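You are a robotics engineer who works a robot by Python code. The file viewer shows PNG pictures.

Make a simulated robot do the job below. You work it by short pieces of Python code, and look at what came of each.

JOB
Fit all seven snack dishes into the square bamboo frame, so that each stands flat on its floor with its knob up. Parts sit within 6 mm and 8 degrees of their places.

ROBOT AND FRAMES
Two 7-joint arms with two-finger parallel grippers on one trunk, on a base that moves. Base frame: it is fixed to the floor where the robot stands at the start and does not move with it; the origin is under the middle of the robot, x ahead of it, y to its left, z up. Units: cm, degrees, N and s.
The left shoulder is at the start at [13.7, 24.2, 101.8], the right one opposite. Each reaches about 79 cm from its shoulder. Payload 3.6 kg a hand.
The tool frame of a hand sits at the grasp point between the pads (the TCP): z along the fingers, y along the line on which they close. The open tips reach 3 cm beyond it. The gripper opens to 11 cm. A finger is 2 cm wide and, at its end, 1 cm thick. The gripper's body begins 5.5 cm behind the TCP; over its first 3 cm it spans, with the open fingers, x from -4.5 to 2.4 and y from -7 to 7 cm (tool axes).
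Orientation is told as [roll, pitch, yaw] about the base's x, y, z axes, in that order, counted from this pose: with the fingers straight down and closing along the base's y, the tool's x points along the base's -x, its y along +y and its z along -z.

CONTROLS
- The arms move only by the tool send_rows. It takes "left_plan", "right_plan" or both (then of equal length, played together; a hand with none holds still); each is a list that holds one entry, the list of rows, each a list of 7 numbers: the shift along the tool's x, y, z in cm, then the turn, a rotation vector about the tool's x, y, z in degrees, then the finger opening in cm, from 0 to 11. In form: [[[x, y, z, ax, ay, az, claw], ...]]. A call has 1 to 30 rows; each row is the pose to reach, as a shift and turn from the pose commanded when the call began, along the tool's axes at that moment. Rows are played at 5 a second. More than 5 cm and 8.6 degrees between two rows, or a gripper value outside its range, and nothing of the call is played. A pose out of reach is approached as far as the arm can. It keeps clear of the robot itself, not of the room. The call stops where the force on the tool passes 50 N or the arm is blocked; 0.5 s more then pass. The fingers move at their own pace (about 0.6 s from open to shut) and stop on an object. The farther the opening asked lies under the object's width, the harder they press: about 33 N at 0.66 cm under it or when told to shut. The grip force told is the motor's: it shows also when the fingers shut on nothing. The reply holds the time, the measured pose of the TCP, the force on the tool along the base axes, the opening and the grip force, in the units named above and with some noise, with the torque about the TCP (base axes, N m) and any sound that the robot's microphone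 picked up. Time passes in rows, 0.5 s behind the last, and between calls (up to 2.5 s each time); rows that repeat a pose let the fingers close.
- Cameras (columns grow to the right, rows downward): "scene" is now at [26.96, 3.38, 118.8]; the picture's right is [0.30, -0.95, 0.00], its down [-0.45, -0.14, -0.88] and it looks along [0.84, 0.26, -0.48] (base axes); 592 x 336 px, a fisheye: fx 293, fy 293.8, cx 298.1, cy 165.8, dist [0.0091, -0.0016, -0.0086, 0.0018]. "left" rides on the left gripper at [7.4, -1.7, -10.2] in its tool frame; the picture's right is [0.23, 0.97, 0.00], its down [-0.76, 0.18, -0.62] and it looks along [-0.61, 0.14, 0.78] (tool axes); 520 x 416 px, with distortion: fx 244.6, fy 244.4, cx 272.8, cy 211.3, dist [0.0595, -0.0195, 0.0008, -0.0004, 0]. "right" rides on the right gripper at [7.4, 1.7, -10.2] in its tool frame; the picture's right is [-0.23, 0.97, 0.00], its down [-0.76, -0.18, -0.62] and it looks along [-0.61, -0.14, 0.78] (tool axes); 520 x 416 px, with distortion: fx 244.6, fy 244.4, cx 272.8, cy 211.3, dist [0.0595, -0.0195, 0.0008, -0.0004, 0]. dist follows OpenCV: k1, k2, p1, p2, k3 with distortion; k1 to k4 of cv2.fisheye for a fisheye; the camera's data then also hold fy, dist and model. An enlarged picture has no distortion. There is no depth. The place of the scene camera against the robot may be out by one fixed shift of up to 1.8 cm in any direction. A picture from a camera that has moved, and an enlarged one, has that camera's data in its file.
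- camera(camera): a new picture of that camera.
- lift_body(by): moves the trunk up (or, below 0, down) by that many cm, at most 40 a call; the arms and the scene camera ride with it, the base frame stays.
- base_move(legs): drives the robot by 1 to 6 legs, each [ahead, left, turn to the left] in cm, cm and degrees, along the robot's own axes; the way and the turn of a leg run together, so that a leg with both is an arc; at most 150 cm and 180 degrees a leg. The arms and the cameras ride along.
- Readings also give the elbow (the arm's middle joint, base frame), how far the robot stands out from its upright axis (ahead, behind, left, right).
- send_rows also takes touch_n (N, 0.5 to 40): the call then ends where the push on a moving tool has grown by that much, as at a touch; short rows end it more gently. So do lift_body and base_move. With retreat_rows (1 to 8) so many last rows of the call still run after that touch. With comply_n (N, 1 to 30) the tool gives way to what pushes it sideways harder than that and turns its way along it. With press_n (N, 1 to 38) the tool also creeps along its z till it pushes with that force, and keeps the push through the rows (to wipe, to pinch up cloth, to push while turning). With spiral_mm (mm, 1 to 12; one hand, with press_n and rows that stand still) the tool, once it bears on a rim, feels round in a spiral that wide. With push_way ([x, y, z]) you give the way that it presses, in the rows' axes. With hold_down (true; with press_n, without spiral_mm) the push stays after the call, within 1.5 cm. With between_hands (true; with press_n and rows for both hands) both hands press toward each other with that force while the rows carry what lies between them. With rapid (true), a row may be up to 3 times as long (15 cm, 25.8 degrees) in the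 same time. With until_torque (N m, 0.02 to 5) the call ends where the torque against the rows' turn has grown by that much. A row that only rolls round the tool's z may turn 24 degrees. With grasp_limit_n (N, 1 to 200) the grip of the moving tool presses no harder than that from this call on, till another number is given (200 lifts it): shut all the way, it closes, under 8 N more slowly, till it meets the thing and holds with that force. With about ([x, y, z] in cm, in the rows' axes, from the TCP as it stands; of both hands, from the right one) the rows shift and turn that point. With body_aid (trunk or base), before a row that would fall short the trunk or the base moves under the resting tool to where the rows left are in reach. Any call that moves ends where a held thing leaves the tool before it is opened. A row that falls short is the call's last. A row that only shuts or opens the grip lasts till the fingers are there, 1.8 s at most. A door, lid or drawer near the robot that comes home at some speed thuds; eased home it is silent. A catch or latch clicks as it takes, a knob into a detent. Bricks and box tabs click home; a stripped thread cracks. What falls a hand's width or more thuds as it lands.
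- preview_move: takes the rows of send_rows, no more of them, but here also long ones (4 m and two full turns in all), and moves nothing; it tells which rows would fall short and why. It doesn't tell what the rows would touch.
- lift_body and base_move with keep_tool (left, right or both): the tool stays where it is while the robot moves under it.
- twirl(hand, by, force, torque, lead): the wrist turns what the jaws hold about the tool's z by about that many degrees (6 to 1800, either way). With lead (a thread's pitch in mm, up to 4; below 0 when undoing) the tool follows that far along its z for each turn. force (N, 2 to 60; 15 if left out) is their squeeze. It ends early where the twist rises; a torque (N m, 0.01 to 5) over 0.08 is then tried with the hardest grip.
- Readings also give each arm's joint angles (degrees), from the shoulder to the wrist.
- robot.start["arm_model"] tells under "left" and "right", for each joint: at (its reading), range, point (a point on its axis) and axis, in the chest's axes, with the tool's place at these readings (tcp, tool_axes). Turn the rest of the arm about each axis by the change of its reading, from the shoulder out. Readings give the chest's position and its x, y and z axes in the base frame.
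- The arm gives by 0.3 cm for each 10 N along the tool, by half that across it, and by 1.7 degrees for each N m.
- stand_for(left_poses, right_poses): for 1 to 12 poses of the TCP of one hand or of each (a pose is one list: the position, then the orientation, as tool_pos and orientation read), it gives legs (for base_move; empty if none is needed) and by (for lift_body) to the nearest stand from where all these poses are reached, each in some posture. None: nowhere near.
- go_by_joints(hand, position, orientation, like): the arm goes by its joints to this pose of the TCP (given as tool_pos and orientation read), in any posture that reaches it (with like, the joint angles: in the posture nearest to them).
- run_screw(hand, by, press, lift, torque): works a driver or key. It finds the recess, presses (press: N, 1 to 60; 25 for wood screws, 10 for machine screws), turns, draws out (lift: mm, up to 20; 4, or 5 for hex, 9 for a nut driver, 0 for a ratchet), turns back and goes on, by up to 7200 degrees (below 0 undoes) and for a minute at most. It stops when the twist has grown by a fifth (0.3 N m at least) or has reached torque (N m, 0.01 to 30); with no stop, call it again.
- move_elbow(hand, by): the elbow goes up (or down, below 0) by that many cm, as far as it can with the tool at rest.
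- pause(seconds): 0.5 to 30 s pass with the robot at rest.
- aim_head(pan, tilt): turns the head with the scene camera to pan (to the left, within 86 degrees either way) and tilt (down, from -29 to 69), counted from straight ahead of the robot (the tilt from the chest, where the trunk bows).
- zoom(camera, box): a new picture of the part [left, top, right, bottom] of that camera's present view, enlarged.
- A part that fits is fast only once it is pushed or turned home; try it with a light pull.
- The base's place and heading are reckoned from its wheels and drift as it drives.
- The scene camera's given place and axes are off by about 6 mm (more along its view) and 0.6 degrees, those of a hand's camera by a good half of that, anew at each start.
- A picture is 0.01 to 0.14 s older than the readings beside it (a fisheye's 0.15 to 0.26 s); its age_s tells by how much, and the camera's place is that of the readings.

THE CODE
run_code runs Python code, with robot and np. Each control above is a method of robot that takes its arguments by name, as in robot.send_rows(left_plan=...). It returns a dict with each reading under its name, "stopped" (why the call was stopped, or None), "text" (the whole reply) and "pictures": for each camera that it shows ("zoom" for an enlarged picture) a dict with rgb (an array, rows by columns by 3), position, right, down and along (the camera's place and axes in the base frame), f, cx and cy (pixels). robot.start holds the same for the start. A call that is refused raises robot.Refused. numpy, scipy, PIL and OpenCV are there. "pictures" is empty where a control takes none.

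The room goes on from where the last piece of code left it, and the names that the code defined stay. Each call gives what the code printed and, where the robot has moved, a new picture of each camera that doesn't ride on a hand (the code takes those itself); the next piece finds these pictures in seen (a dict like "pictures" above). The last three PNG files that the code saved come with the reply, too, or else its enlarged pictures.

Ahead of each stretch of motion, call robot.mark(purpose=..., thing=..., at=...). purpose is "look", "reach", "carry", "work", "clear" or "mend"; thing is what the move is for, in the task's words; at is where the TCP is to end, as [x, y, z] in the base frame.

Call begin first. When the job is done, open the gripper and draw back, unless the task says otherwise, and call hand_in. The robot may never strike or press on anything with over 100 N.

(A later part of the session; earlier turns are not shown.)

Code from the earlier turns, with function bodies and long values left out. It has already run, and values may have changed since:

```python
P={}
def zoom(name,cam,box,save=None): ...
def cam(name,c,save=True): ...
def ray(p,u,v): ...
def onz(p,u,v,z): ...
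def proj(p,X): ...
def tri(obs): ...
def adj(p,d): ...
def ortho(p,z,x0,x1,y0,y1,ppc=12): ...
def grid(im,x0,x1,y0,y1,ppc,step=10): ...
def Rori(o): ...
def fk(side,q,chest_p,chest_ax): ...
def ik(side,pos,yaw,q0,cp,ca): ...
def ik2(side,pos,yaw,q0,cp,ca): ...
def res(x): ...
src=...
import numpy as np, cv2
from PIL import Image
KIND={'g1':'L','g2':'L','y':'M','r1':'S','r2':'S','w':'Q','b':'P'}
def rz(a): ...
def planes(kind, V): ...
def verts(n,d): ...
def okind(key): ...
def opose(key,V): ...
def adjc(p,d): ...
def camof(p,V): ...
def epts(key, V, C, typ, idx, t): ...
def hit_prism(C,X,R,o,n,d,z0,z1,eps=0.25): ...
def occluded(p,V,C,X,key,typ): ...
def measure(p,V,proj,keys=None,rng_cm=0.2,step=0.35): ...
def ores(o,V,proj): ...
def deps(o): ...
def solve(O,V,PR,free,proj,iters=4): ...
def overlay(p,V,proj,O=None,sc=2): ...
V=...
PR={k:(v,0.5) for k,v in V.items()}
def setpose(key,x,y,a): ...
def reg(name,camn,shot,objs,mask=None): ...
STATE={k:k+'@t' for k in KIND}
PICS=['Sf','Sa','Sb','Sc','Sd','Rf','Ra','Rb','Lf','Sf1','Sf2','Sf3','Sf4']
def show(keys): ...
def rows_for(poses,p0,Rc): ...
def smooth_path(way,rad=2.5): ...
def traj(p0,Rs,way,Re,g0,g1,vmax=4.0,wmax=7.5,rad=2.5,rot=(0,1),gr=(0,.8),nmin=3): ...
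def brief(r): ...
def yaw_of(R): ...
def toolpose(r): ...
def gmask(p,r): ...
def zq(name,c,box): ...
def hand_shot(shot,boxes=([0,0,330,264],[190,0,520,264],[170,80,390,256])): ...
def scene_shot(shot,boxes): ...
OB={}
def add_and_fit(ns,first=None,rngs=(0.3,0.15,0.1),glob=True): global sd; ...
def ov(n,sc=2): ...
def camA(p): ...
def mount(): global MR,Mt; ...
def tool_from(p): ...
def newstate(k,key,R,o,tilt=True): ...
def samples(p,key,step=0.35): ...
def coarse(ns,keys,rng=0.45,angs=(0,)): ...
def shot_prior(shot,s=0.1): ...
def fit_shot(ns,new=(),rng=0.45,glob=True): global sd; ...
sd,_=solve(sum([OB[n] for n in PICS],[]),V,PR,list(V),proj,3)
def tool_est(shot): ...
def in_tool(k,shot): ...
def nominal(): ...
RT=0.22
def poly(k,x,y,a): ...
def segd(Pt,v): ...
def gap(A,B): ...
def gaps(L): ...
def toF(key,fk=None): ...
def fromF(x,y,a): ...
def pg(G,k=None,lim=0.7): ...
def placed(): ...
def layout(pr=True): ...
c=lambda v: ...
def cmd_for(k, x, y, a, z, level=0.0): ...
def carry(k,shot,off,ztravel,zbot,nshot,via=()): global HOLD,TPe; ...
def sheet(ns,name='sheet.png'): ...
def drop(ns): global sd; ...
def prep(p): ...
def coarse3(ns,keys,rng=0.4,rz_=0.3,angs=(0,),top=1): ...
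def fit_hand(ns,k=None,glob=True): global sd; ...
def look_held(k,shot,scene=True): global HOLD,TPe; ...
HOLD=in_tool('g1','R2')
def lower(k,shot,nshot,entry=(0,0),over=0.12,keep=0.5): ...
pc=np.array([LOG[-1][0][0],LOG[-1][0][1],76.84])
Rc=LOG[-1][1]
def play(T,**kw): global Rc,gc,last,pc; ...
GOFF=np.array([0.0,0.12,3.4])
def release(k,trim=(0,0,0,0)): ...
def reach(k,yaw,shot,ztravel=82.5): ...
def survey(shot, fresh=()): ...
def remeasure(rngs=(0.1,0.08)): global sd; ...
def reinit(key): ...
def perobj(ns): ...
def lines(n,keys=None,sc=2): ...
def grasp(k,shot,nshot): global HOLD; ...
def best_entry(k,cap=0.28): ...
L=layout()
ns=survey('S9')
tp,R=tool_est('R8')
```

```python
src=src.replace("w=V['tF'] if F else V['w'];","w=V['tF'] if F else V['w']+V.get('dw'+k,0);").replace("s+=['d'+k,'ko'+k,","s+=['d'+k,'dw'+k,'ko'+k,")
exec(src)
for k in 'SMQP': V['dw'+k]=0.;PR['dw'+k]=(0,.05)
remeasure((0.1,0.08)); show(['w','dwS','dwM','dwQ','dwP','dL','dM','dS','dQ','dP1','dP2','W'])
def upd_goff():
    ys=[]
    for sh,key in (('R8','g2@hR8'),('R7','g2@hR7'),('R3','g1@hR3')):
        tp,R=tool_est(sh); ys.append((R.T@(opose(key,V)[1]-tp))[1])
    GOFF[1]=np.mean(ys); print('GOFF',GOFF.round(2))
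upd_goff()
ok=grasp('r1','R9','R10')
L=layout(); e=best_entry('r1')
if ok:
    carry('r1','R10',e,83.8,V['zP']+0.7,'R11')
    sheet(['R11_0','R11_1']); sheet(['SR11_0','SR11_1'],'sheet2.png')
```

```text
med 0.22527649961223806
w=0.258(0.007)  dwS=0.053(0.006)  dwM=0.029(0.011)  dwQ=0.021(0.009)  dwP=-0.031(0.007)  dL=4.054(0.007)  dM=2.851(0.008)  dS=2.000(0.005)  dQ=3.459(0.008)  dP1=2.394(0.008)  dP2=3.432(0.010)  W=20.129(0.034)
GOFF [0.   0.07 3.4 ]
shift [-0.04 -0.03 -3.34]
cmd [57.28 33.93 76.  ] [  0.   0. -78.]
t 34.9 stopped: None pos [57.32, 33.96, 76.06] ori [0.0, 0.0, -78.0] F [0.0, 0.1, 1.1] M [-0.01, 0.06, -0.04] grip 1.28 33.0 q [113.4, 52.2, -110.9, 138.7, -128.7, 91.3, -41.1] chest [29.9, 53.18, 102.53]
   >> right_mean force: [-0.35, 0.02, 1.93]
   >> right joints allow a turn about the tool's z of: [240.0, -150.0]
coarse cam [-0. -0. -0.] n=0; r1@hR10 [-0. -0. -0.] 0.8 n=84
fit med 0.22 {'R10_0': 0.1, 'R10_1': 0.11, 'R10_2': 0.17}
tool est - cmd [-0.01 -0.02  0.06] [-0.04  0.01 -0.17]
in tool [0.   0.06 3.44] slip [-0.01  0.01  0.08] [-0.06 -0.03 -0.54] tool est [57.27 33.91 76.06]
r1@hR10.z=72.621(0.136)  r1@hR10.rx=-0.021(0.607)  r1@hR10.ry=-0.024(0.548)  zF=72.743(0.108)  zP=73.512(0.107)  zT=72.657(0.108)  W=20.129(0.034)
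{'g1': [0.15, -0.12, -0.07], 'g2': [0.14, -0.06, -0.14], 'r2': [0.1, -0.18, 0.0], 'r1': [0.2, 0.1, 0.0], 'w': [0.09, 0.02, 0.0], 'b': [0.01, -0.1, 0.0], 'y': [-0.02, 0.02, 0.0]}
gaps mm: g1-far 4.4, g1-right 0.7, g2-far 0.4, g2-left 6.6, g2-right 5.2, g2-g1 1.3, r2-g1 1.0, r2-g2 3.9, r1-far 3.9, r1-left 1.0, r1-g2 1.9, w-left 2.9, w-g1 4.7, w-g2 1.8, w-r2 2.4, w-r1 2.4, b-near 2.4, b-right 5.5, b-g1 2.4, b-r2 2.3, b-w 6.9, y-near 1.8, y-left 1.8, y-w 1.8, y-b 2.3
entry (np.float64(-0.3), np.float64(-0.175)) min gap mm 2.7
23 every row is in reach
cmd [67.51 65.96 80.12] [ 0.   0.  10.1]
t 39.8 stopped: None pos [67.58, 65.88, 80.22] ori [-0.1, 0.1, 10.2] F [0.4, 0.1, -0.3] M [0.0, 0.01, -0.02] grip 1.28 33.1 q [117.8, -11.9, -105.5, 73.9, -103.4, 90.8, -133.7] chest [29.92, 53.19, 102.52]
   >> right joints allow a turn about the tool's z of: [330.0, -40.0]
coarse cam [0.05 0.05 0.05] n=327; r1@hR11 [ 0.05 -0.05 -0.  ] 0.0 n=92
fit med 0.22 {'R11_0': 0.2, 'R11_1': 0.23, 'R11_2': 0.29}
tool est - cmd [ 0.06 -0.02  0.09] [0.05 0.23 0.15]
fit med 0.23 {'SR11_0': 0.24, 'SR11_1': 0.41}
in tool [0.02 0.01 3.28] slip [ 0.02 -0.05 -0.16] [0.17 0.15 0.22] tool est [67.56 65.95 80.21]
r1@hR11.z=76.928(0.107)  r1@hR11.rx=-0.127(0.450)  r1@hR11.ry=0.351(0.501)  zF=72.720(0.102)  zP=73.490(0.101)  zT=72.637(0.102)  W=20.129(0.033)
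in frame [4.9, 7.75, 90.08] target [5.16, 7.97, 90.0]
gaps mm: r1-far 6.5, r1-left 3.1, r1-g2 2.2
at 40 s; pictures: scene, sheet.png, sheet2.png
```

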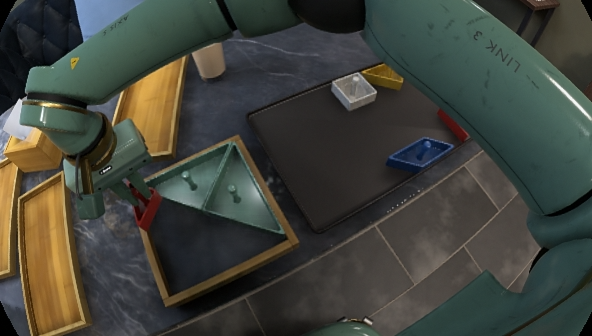

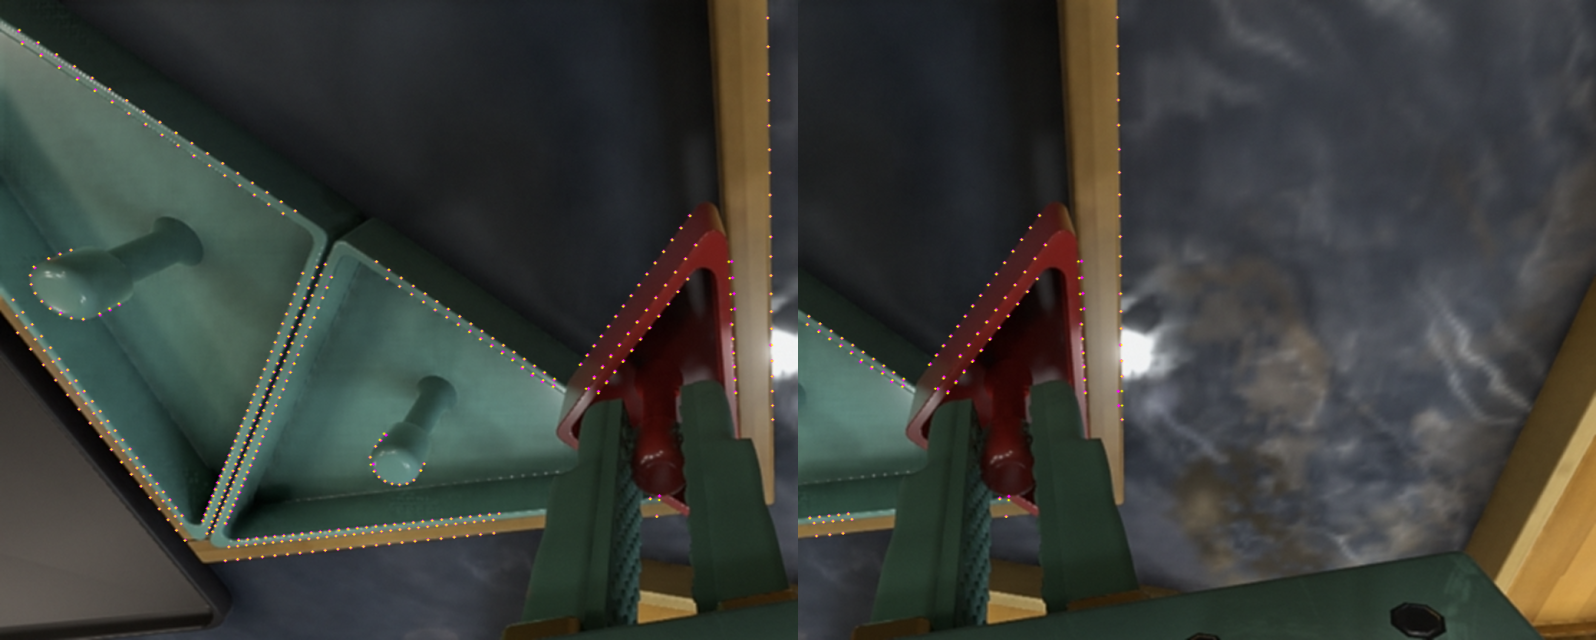

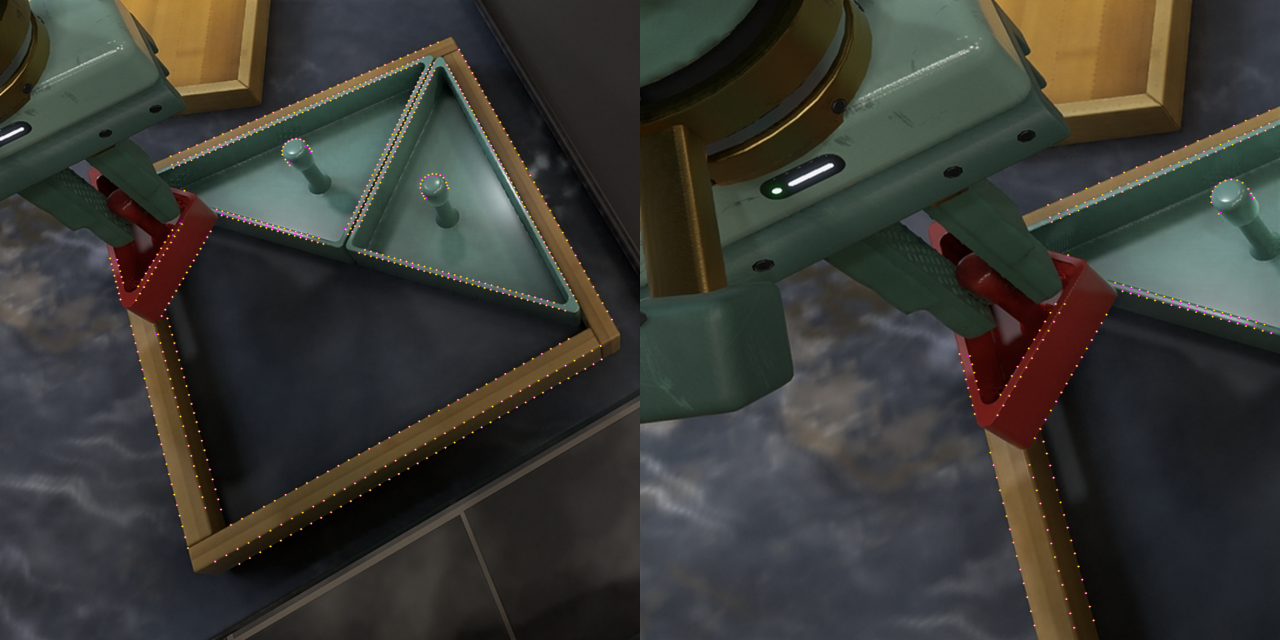

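```python
def nominal():
    S=20.0; q=S/4; rL,rM,rS=.207107*S,.146447*S,.103553*S
    return {'g1':(0,-(2*q-rL),-90),'g2':(2*q-rL,0,0),'r2':(-q+rS,0,180),'r1':(q,2*q-rS,90),'w':(0,q,45),'b':(-1.5*q,-.5*q,0),'y':(-2*q+rM,2*q-rM,-45)}
PR['dP1']=(2.42,.003);PR['dP2']=(3.455,.003)
def slipview(a,b):
    f=lambda n:np.clip((P[n]['rgb'].mean(2)/255)**.6*255,0,255).astype(np.uint8)
    Image.fromarray(cv2.resize(np.dstack([f(a),f(b),f(b)]),None,fx=1.5,fy=1.5)).save('d.png')
slipview('R10_2','R11_2')
def fit_hand(ns,k=None,glob=True):
    global sd
    p=P[ns[0]]; shot=p['shot']; key=STATE[k] if k else None; static=[o for o in p['objs'] if o!=key]
    tp,R=tool_from(p); est=(2*pc+tp+np.array(last['right_tool_pos']))/4; A=camA(p); d0=A.T@(est-tp)
    for i in range(6):
        V['s%s.%d'%(shot,i)]=d0[i] if i<3 else 0.; PR['s%s.%d'%(shot,i)]=(V['s%s.%d'%(shot,i)],0.07 if i<3 else 0.15)
    d,_,sc,N=coarse3(ns,static,0.15,0.15)[0]
    if N<25: d=d*0
    dc=d0-A.T@d
    for i in range(3): V['s%s.%d'%(shot,i)]=dc[i]
    fs=['s%s.%d'%(shot,i) for i in range(6)]
    if N>=8:
        for rg in(0.14,0.1): solve(sum([measure(P[n],V,proj,static,rg) for n in ns],[]),V,PR,fs,proj,3)
    msg='coarse cam %s n=%d'%((-d).round(2),N)
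    if k:
        te,Re=tool_est(shot); newstate(k,key,Re@HOLD[0],te+Re@HOLD[1])
        PR[key+'.z']=(V['zT'] if pc[1]<42 and pc[2]<76.5 else V[key+'.z'],.3);PR[key+'.rx']=(V[key+'.rx'],.4);PR[key+'.ry']=(V[key+'.ry'],.4)
        V[key+'.z']=PR[key+'.z'][0]; PR[key+'.z']=(V[key+'.z'],.02)
        d,a,sc,N=coarse3(ns,[key],0.15,0.0,np.arange(-3,3.1,.75))[0]; V[key+'.x']+=d[0];V[key+'.y']+=d[1];V[key+'.a']+=a; msg+='; %s %s %.1f n=%d'%(key,d.round(2),a,N)
    print(msg)
    add_and_fit(ns,first=([key] if k else [])+['s'+shot],rngs=(0.12,0.1,0.08),glob=glob)
    te,Re=tool_est(shot); print('tool est - cmd',(te-pc).round(2),(yaw_of(Re)-yaw_of(Rc)).round(2))
drop(['R11_0','R11_1','R11_2','SR11_0','SR11_1'])
STATE['r1']='r1@hR10'; HOLD=in_tool('r1','R10'); HOLD[1][2]=3.41
look_held('r1','R11'); L=layout(); e=best_entry('r1')
lines('R11_2'); lines('SR11_1')
```

```text
coarse cam [ 0.1   0.05 -0.  ] n=324; r1@hR11 [ 0.05 -0.05 -0.  ] 0.0 n=87
fit med 0.22 {'R11_0': 0.19, 'R11_1': 0.26, 'R11_2': 0.27}
tool est - cmd [0.06 0.01 0.09] [0.06 0.22 0.14]
fit med 0.23 {'SR11_0': 0.24, 'SR11_1': 0.42}
in tool [-0.04  0.02  3.4 ] slip [-0.   -0.05 -0.01] [0.08 0.15 0.21] tool est [67.57 65.97 80.21]
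r1@hR11.z=76.810(0.020)  r1@hR11.rx=-0.006(0.320)  r1@hR11.ry=0.343(0.337)  zF=72.590(0.043)  zP=73.368(0.040)  zT=72.514(0.045)  W=20.180(0.029)
in frame [4.92, 7.77, 90.08] target [5.16, 7.97, 90.0]
gaps mm: r1-far 6.4, r1-left 3.0, r1-g2 2.1
{'g1': [0.15, -0.09, -0.08], 'g2': [0.11, -0.06, -0.12], 'r2': [0.13, -0.16, 0.0], 'r1': [0.23, 0.05, 0.0], 'w': [0.11, 0.01, 0.0], 'b': [0.05, -0.07, 0.0], 'y': [0.02, -0.02, 0.0]}
gaps mm: g1-far 4.4, g1-right 0.6, g2-far 0.4, g2-left 6.5, g2-right 5.1, g2-g1 1.3, r2-g1 1.0, r2-g2 3.6, r1-far 3.3, r1-left 1.0, r1-g2 1.4, w-left 2.6, w-g1 4.8, w-g2 1.8, w-r2 2.3, w-r1 2.4, b-near 2.3, b-right 5.2, b-g1 2.2, b-r2 2.2, b-w 6.8, y-near 1.7, y-left 1.7, y-w 1.8, y-b 2.2
entry (np.float64(-0.4), np.float64(-0.2)) min gap mm 2.8
at 40 s; pictures: d.png, ln_R11_2.png, ln_SR11_1.png
```

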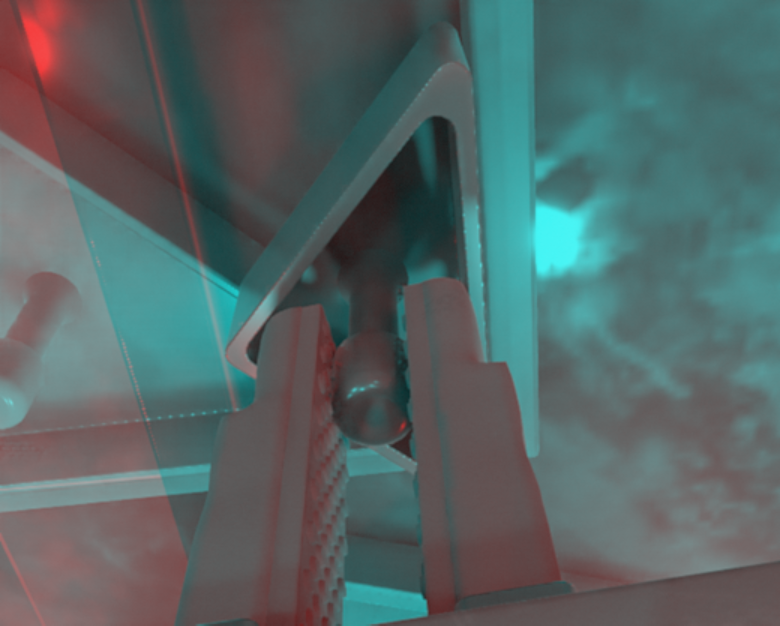

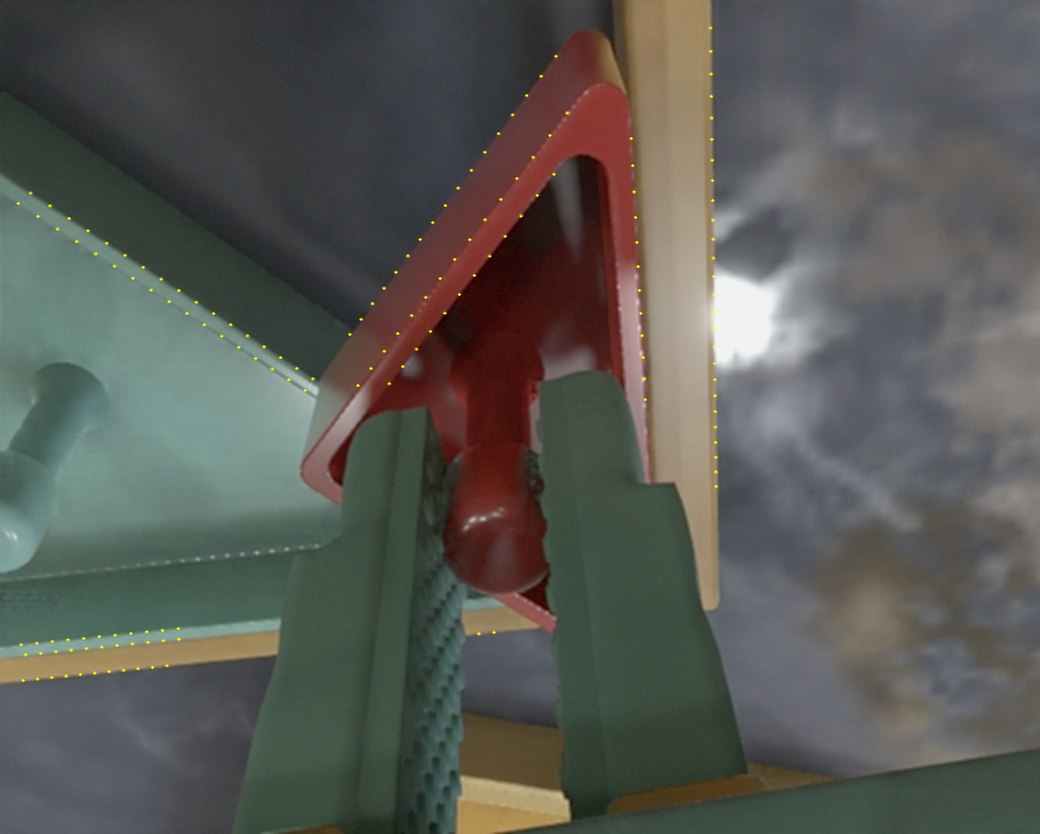

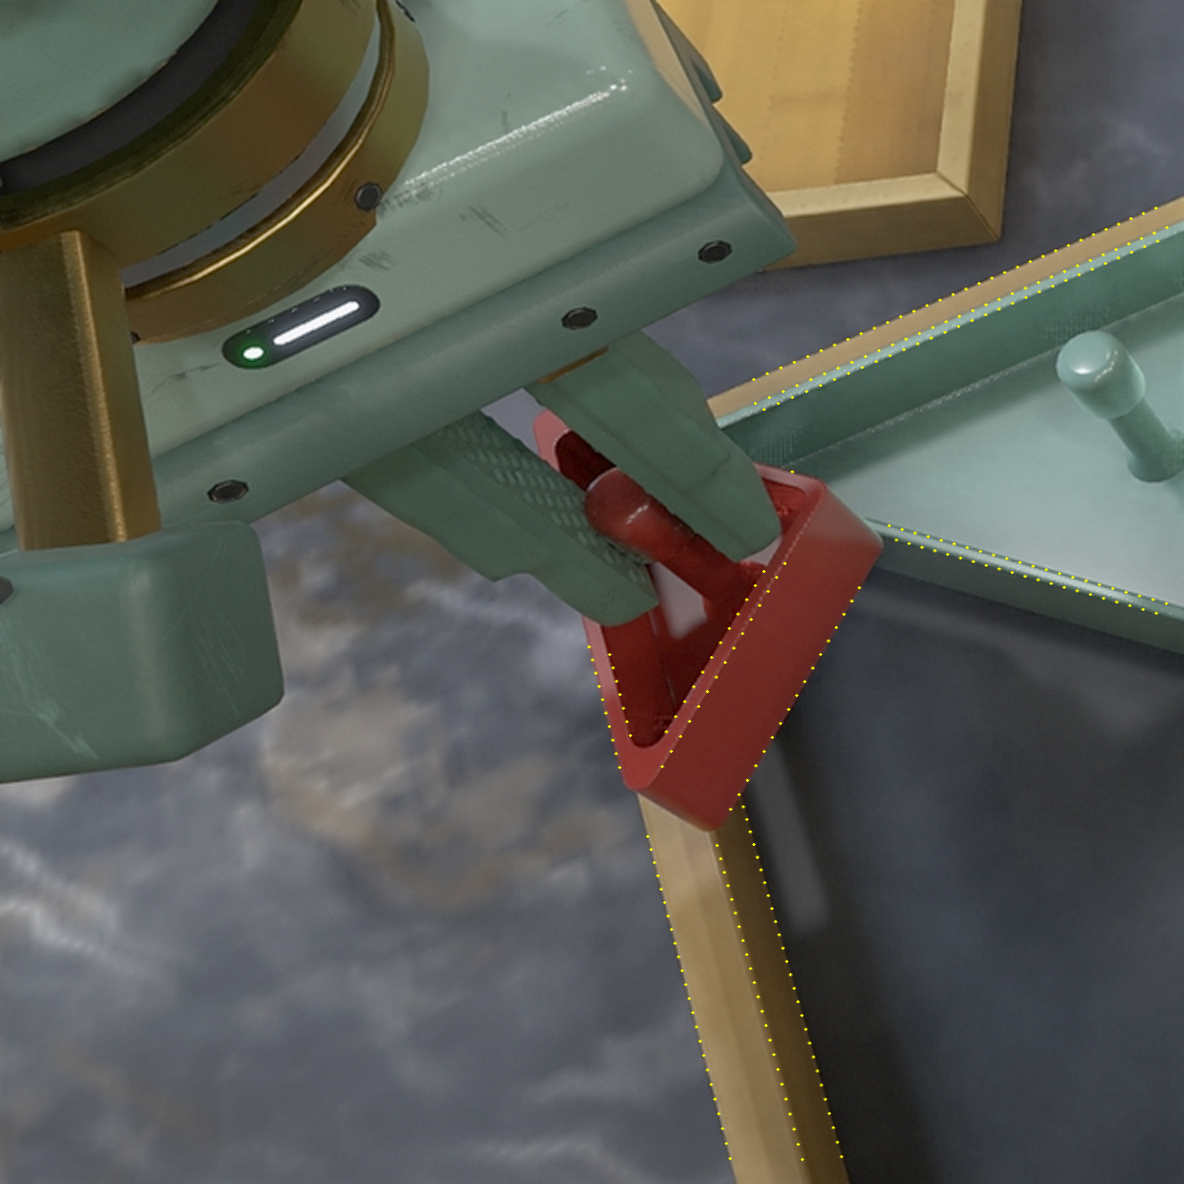

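```python
PR['dP1']=(2.42,.5);PR['dP2']=(3.455,.5);PR['zT']=(72.64,.003)
remeasure((0.08,)); show(['zT','zP','zF','W','r1@hR11.z'])
def poly(k,x,y,a):
    n,d=planes(KIND[k],{**V,'dP1':2.42,'dP2':3.455}); R=rz(a)[:2,:2]; return verts(n,d-RT)@R.T+[x,y],n@R.T
L=layout(); print(np.round(toF('r1@hR11'),2)); TPe=tool_est('R11')[0]; print(in_tool('r1','R11')[1].round(2))
lower('r1','R11','R12',entry=(-0.35,-0.2),keep=0.8,over=0.06)
sheet(['R12_0','R12_2']); sheet(['SR12_0','SR12_1'],'sheet2.png')
```

```text
med 0.22802660994559526
zT=72.640(0.003)  zP=73.470(0.018)  zF=72.706(0.021)  W=20.117(0.032)  r1@hR11.z=76.827(0.018)
{'g1': [0.16, -0.07, -0.08], 'g2': [0.09, -0.06, -0.12], 'r2': [0.16, -0.16, 0.0], 'r1': [0.21, 0.03, 0.0], 'w': [0.11, 0.0, 0.0], 'b': [0.09, -0.06, 0.0], 'y': [0.04, -0.04, 0.0]}
gaps mm: g1-far 4.4, g1-right 0.7, g2-far 0.4, g2-left 6.6, g2-right 5.2, g2-g1 1.4, r2-g1 1.0, r2-g2 3.6, r1-far 3.4, r1-left 1.0, r1-g2 1.5, w-left 2.6, w-g1 5.0, w-g2 1.9, w-r2 2.4, w-r1 2.4, b-near 2.2, b-right 5.1, b-g1 2.2, b-r2 2.3, b-w 6.5, y-near 1.7, y-left 1.7, y-w 1.9, y-b 2.1
[ 4.94  7.77 90.13]
[0.   0.02 3.36]
cmd [67.77 66.17 76.99] [ 0.  0. 10.]
t 42.8 stopped: stopped in row 11 (right hand): the force on the tool changed by as much as was asked; the commanded pose now lies on the row's line, as far along as the tool got pos [67.75, 66.32, 76.99] ori [0.0, 0.4, 10.3] F [-0.2, -2.0, -0.3] M [-0.02, 0.03, -0.01] grip 1.28 32.8 q [114.1, -13.2, -107.7, 71.7, -104.7, 88.0, -133.0] chest [29.91, 53.18, 102.52]
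   >> right joints allow a turn about the tool's z of: [330.0, -40.0]
   >> stopped in row 11 (right hand): the force on the tool changed by as much as was asked; the commanded pose now lies on the row's line, as far along as the tool got
coarse cam [-0.05 -0.05 -0.1 ] n=275; r1@hR12 [-0.05  0.   -0.  ] 0.0 n=85
fit med 0.23 {'R12_0': 0.31, 'R12_1': 0.25, 'R12_2': 0.28}
tool est - cmd [-0.05  0.05 -0.04] [0.   0.3  0.24]
fit med 0.23 {'SR12_0': 0.23, 'SR12_1': 0.35}
in tool [0.01 0.04 3.43] slip [0.05 0.03 0.03] [ 0.05 -0.04 -0.09] tool est [67.72 66.23 76.95]
r1@hR12.z=73.525(0.018)  r1@hR12.rx=-0.109(0.321)  r1@hR12.ry=0.335(0.321)  zF=72.707(0.020)  zP=73.477(0.017)  zT=72.640(0.003)  W=20.123(0.031)
in frame [5.09, 8.04, 90.15] target [5.21, 7.96, 90.0]
gaps mm: r1-far 4.7, r1-left 0.1, r1-g2 3.0
at 43 s; pictures: scene, sheet.png, sheet2.png
```

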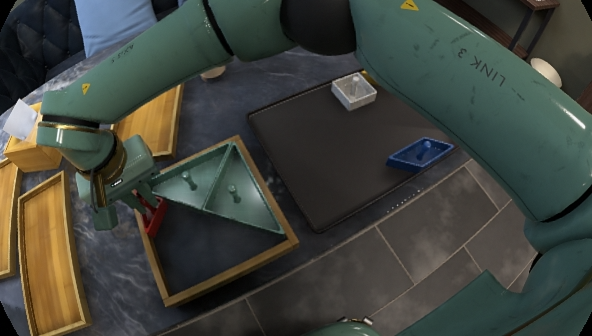

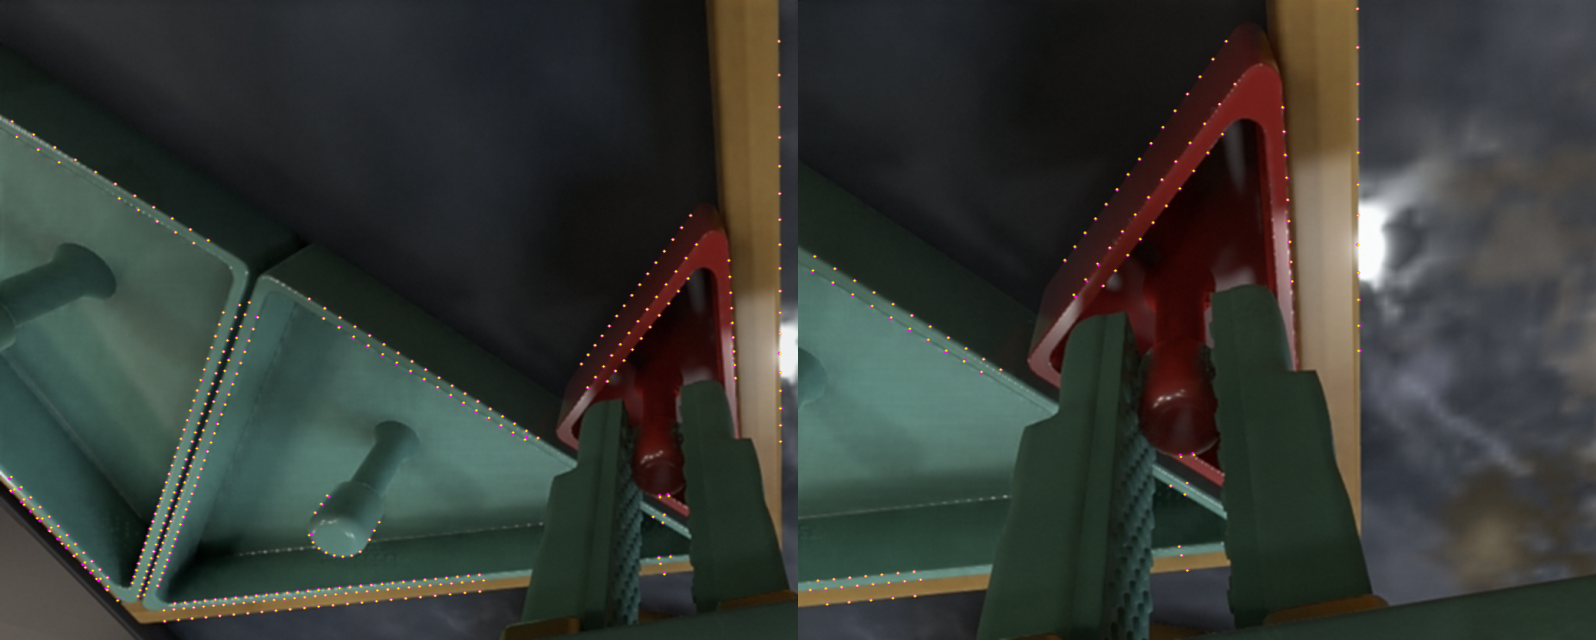

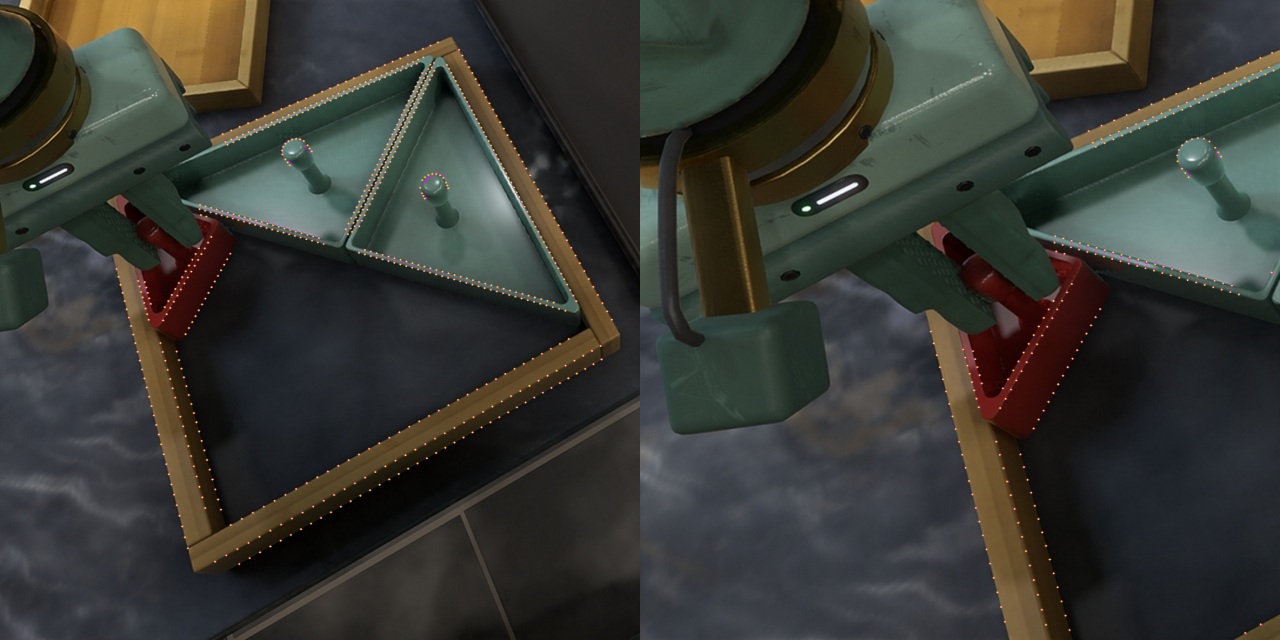

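```python
release('r1',(0.1,-0.07,-0.05,0))
upd_goff()
reach('r2',-80,'R13')
ns=survey('S13',fresh=['F','g1','g2']); sheet(ns[0:2]+ns[4:]); sheet(['R13_0','R13_1'],'sheet2.png'); perobj(['R13_0','R13_1','R13_2'])
show(['F.x','F.y','F.a']+[STATE['F']+'.'+a for a in 'xya'])
tp,R=tool_est('R13'); print('knob in tool',(R.T@(opose('r2@t',V)[1]-tp)).round(2))
```

```text
cmd [67.88 66.11 76.94] [ 0.  0. 10.]
t 43.6 stopped: None pos [67.79, 66.27, 77.04] ori [0.0, 0.3, 10.3] F [0.2, -0.3, 1.4] M [-0.02, 0.0, -0.03] grip 3.16 0.0 q [114.0, -13.2, -107.7, 71.5, -104.7, 87.9, -133.0] chest [29.91, 53.19, 102.53]
   >> right_mean force: [-0.41, -0.66, 1.17]
   >> right joints allow a turn about the tool's z of: [330.0, -40.0]
GOFF [0.   0.07 3.4 ]
26 every row is in reach
cmd [61.56  4.53 79.34] [  0.   0. -80.]
t 49.3 stopped: None pos [61.62, 4.52, 79.3] ori [0.0, 0.2, -80.0] F [0.2, -0.5, 0.2] M [0.0, -0.02, -0.01] grip 3.47 0.0 q [131.5, 93.1, -118.1, 111.7, -125.1, 102.7, -112.4] chest [29.9, 53.16, 102.53]
   >> right joints allow a turn about the tool's z of: [280.0, -60.0]
coarse cam [ 0.05  0.05 -0.05] n=214
fit med 0.24 {'R13_0': 0.37, 'R13_1': 0.33, 'R13_2': 0.41}
tool est - cmd [ 0.03  0.   -0.04] [ 0.07  0.23 -0.12]
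fit med 0.24 {'S13_0': 0.24, 'S13_1': 0.18, 'S13_2': 0.2, 'S13_3': 0.22, 'S13_4': 0.32}
fit med 0.24 {'S13_0': 0.25, 'S13_1': 0.18, 'S13_2': 0.2, 'S13_3': 0.22, 'S13_4': 0.33}
{'g1': [0.15, -0.07, -0.04], 'g2': [0.09, -0.06, -0.14], 'r1': [0.12, 0.14, -0.01]}
gaps mm: g1-far 4.4, g1-right 0.7, g2-far 0.4, g2-left 6.6, g2-right 5.2, g2-g1 1.3, r1-far 4.2, r1-left -0.1, r1-g2 2.9
zP=73.479(0.016)  zF=72.710(0.019)  zT=72.640(0.003)  W=20.117(0.030)  dF=1.780(0.013)  h=2.523(0.011)
{'r2@t': (0.36, 361), 'b@t': (0.52, 32), 'y@t': (0.04, 16)}
F.x=63.254(0.062)  F.y=57.833(0.061)  F.a=4.725(0.076)  FS13.x=63.260(0.067)  FS13.y=57.818(0.063)  FS13.a=4.688(0.089)
knob in tool [-0.01 -0.01  6.66]
at 49 s; pictures: scene, sheet.png, sheet2.png
```

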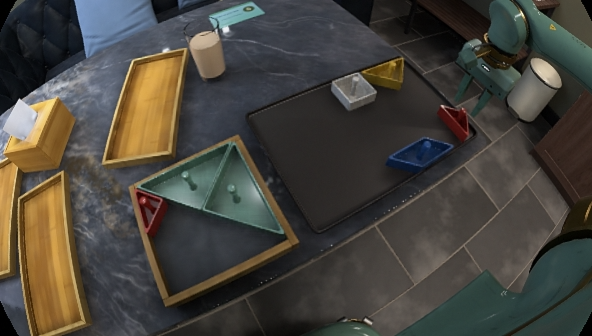

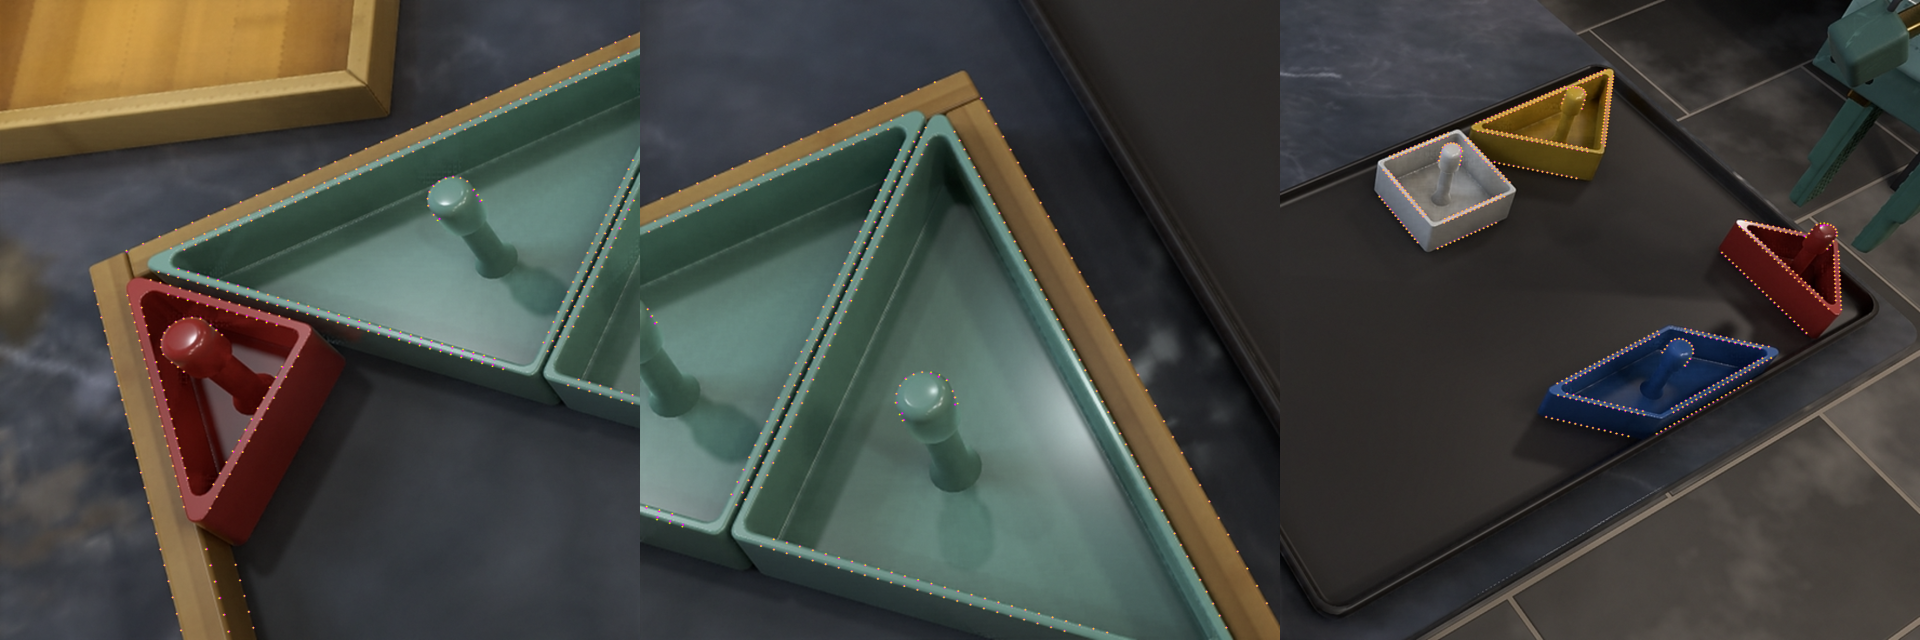

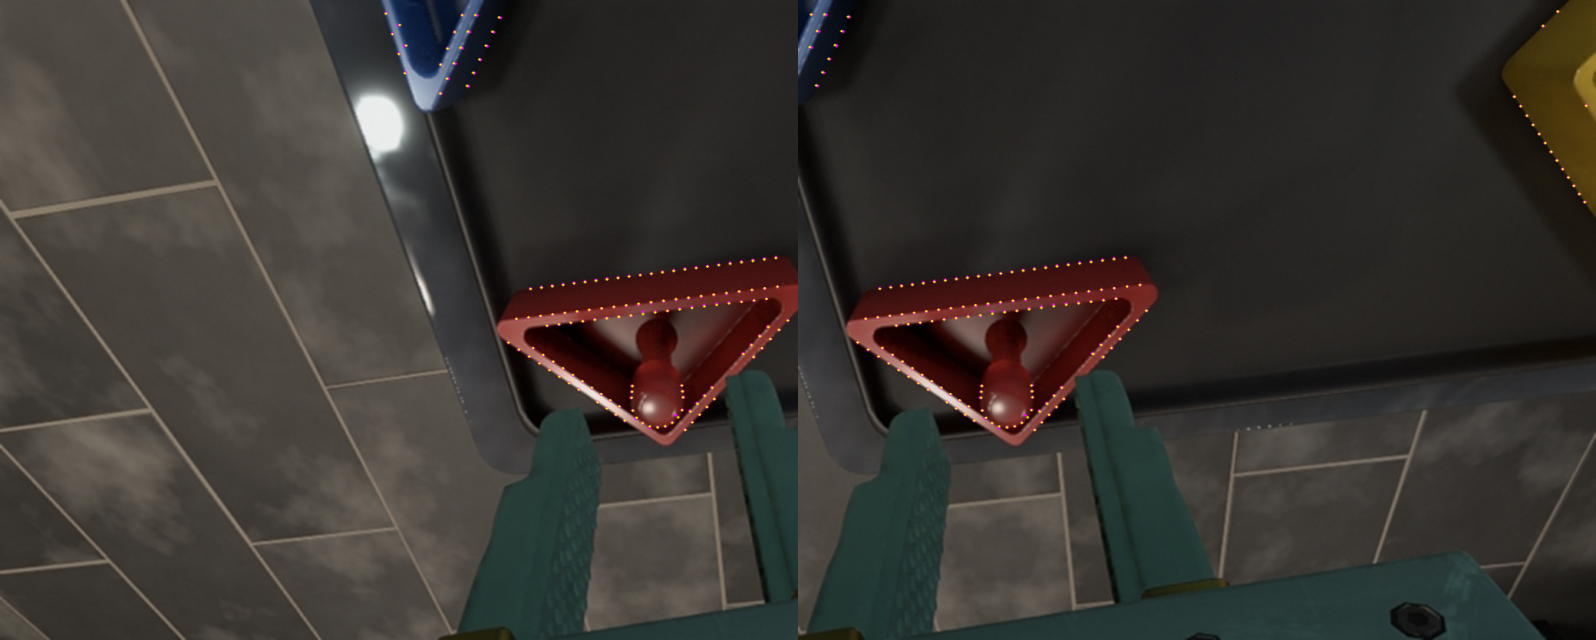

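```python
def merge(k,old):
    new=STATE[k]
    for n in PICS:
        P[n]['objs']=[old if o==new else o for o in P[n]['objs']]
        for o in OB[n]:
            if o['key']==new: o['key']=old
    STATE[k]=old
merge('F','F');merge('g1','g1@p');merge('g2','g2@p')
upd_goff()
ok=grasp('r2','R13','R14')
L=layout(); e=best_entry('r2')
if ok:
    carry('r2','R14',e,83.8,V['zP']+0.7,'R15')
    sheet(['R15_0','R15_1']); sheet(['SR15_0','SR15_1'],'sheet2.png')
```

```text
GOFF [0.   0.06 3.4 ]
shift [-0.05  0.   -3.33]
cmd [61.52  4.54 76.01] [  0.   0. -80.]
t 50.9 stopped: None pos [61.62, 4.67, 76.16] ori [0.1, -0.2, -80.2] F [1.7, -0.9, 7.3] M [-0.03, 0.0, 0.03] grip 1.25 33.0 q [127.6, 91.9, -120.6, 110.8, -123.5, 94.2, -107.9] chest [29.97, 53.1, 102.48]
   >> right_mean force: [0.78, -1.3, 6.68]
   >> right joints allow a turn about the tool's z of: [280.0, -60.0]
coarse cam [ 0. -0. -0.] n=13; r2@hR14 [-0.05  0.   -0.  ] 0.8 n=146
fit med 0.24 {'R14_0': 0.29, 'R14_1': 0.23, 'R14_2': 0.2}
tool est - cmd [0.04 0.04 0.07] [ 0.21 -0.2  -0.39]
in tool [0.04 0.07 3.44] slip [ 0.04 -0.01  0.07] [-0.06  0.23 -0.84] tool est [61.56  4.58 76.08]
r2@hR14.z=72.640(0.019)  r2@hR14.rx=0.079(0.275)  r2@hR14.ry=-0.258(0.394)  zF=72.710(0.019)  zP=73.479(0.016)  zT=72.640(0.003)  W=20.115(0.029)
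{'g1': [0.15, -0.07, -0.08], 'g2': [0.09, -0.06, -0.12], 'r1': [0.13, 0.14, -0.04], 'r2': [0.16, -0.15, 0.0], 'w': [0.13, 0.01, 0.0], 'b': [0.09, -0.06, 0.0], 'y': [0.04, -0.04, 0.0]}
gaps mm: g1-far 4.4, g1-right 0.6, g2-far 0.4, g2-left 6.6, g2-right 5.2, g2-g1 1.4, r1-far 4.2, r1-left -0.1, r1-g2 2.9, r2-g1 1.0, r2-g2 3.5, w-left 2.5, w-g1 5.1, w-g2 1.9, w-r1 2.5, w-r2 2.4, b-near 2.3, b-right 5.1, b-g1 2.2, b-r2 2.3, b-w 6.6, y-near 1.7, y-left 1.7, y-w 1.9, y-b 2.1
entry (np.float64(-0.15), np.float64(0.125)) min gap mm 2.9
28 every row is in reach
cmd [60.34 57.46 80.08] [ 0.   0.  10.4]
t 57.2 stopped: None pos [60.38, 57.47, 80.03] ori [0.0, 0.0, 10.1] F [0.4, -0.1, -1.2] M [0.01, 0.0, -0.01] grip 1.25 32.8 q [119.0, 4.5, -104.0, 107.3, -110.3, 88.7, -114.9] chest [30.01, 53.1, 102.49]
   >> right joints allow a turn about the tool's z of: [320.0, -60.0]
coarse cam [-0.   -0.05 -0.05] n=297; r2@hR15 [ 0.  0. -0.] 0.0 n=152
fit med 0.24 {'R15_0': 0.24, 'R15_1': 0.25, 'R15_2': 0.21}
tool est - cmd [ 0.   -0.01  0.02] [ 0.14  0.07 -0.33]
fit med 0.24 {'SR15_0': 0.16, 'SR15_1': 0.2}
in tool [0.05 0.05 3.45] slip [ 0.01 -0.02  0.01] [ 0.04 -0.03  0.25] tool est [60.34 57.45 80.09]
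r2@hR15.z=76.643(0.018)  r2@hR15.rx=0.118(0.374)  r2@hR15.ry=0.277(0.247)  zF=72.719(0.018)  zP=73.481(0.015)  zT=72.640(0.003)  W=20.106(0.029)
in frame [-2.98, -0.11, -180.18] target [-2.77, -0.15, 180.0]
gaps mm: r2-g1 2.9, r2-g2 5.6
at 57 s; pictures: scene, sheet.png, sheet2.png
```

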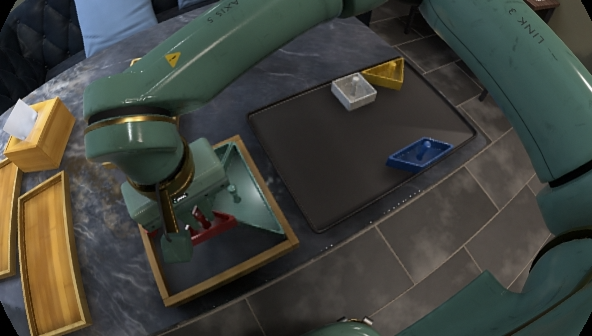

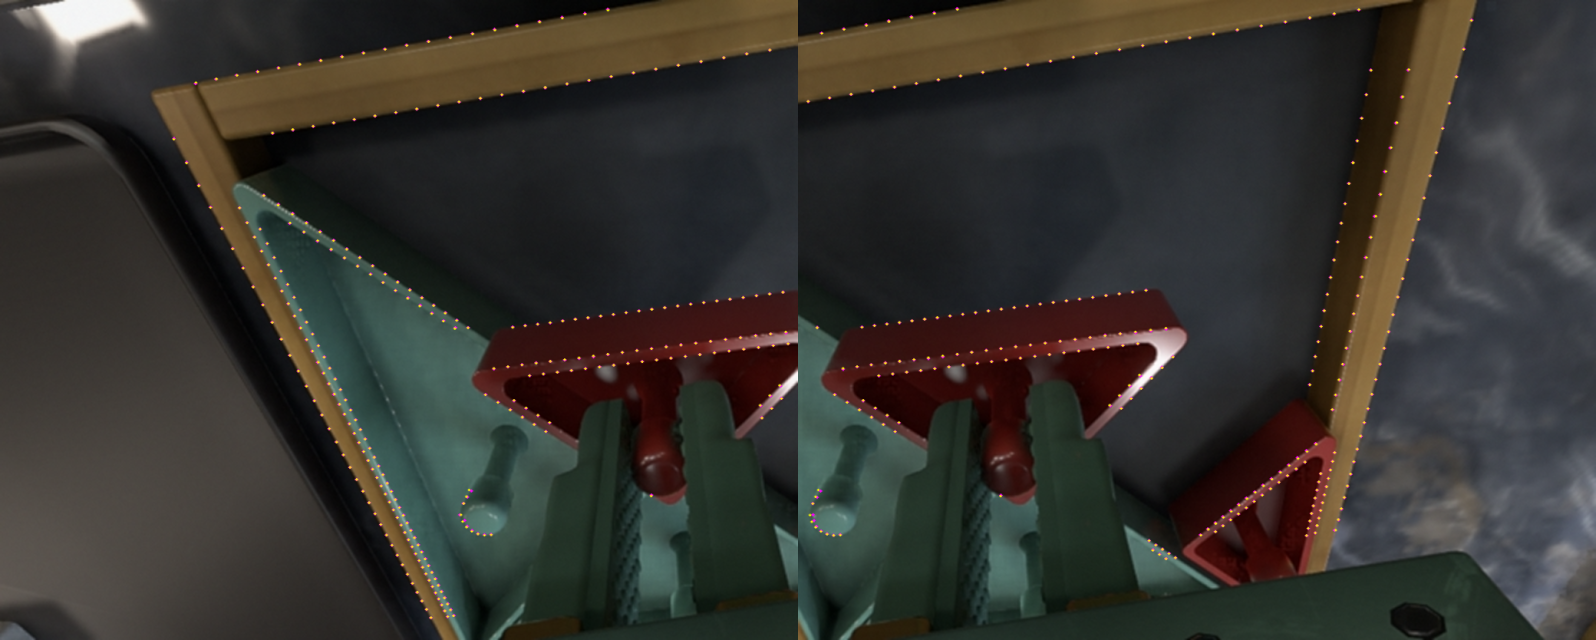

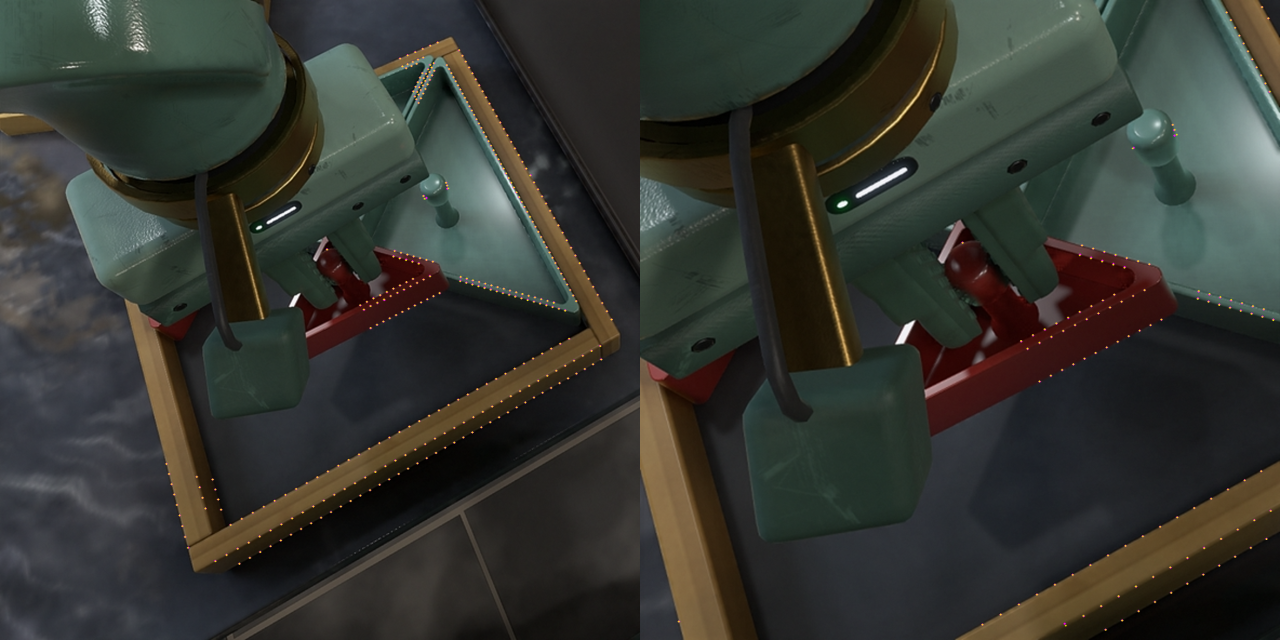

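```python
L=layout(False)
lower('r2','R15','R16',entry=(-0.18,0.1),keep=0.8,over=0.08)
sheet(['R16_0','R16_1']); sheet(['SR16_0','SR16_1'],'sheet2.png')
```

```text
cmd [60.56 57.43 77.18] [ 0.   0.  10.6]
t 60.0 stopped: stopped in row 11 (right hand): the force on the tool changed by as much as was asked; the commanded pose now lies on the row's line, as far along as the tool got pos [60.59, 57.53, 77.18] ori [-0.1, 0.0, 10.7] F [0.5, 0.3, 0.2] M [0.01, -0.05, -0.02] grip 1.25 33.4 q [115.8, 3.6, -107.0, 105.9, -113.0, 85.9, -114.1] chest [30.0, 53.09, 102.49]
   >> right joints allow a turn about the tool's z of: [310.0, -60.0]
   >> stopped in row 11 (right hand): the force on the tool changed by as much as was asked; the commanded pose now lies on the row's line, as far along as the tool got
coarse cam [-0.   -0.   -0.15] n=238; r2@hR16 [ 0.  0. -0.] 0.0 n=150
fit med 0.24 {'R16_0': 0.16, 'R16_1': 0.21, 'R16_2': 0.26}
tool est - cmd [ 0.04  0.06 -0.21] [ 0.06  0.06 -0.06]
fit med 0.24 {'SR16_0': 0.19, 'SR16_1': 0.35}
in tool [0.04 0.06 3.47] slip [-0.01  0.    0.03] [-0.03 -0.05 -0.11] tool est [60.6  57.49 76.97]
r2@hR16.z=73.494(0.018)  r2@hR16.rx=0.068(0.375)  r2@hR16.ry=0.231(0.279)  zF=72.728(0.017)  zP=73.488(0.015)  zT=72.640(0.003)  W=20.100(0.028)
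in frame [-2.7, -0.08, -179.62] target [-2.76, -0.15, 180.0]
gaps mm: r2-g1 0.8, r2-g2 2.9
at 60 s; pictures: scene, sheet.png, sheet2.png
```

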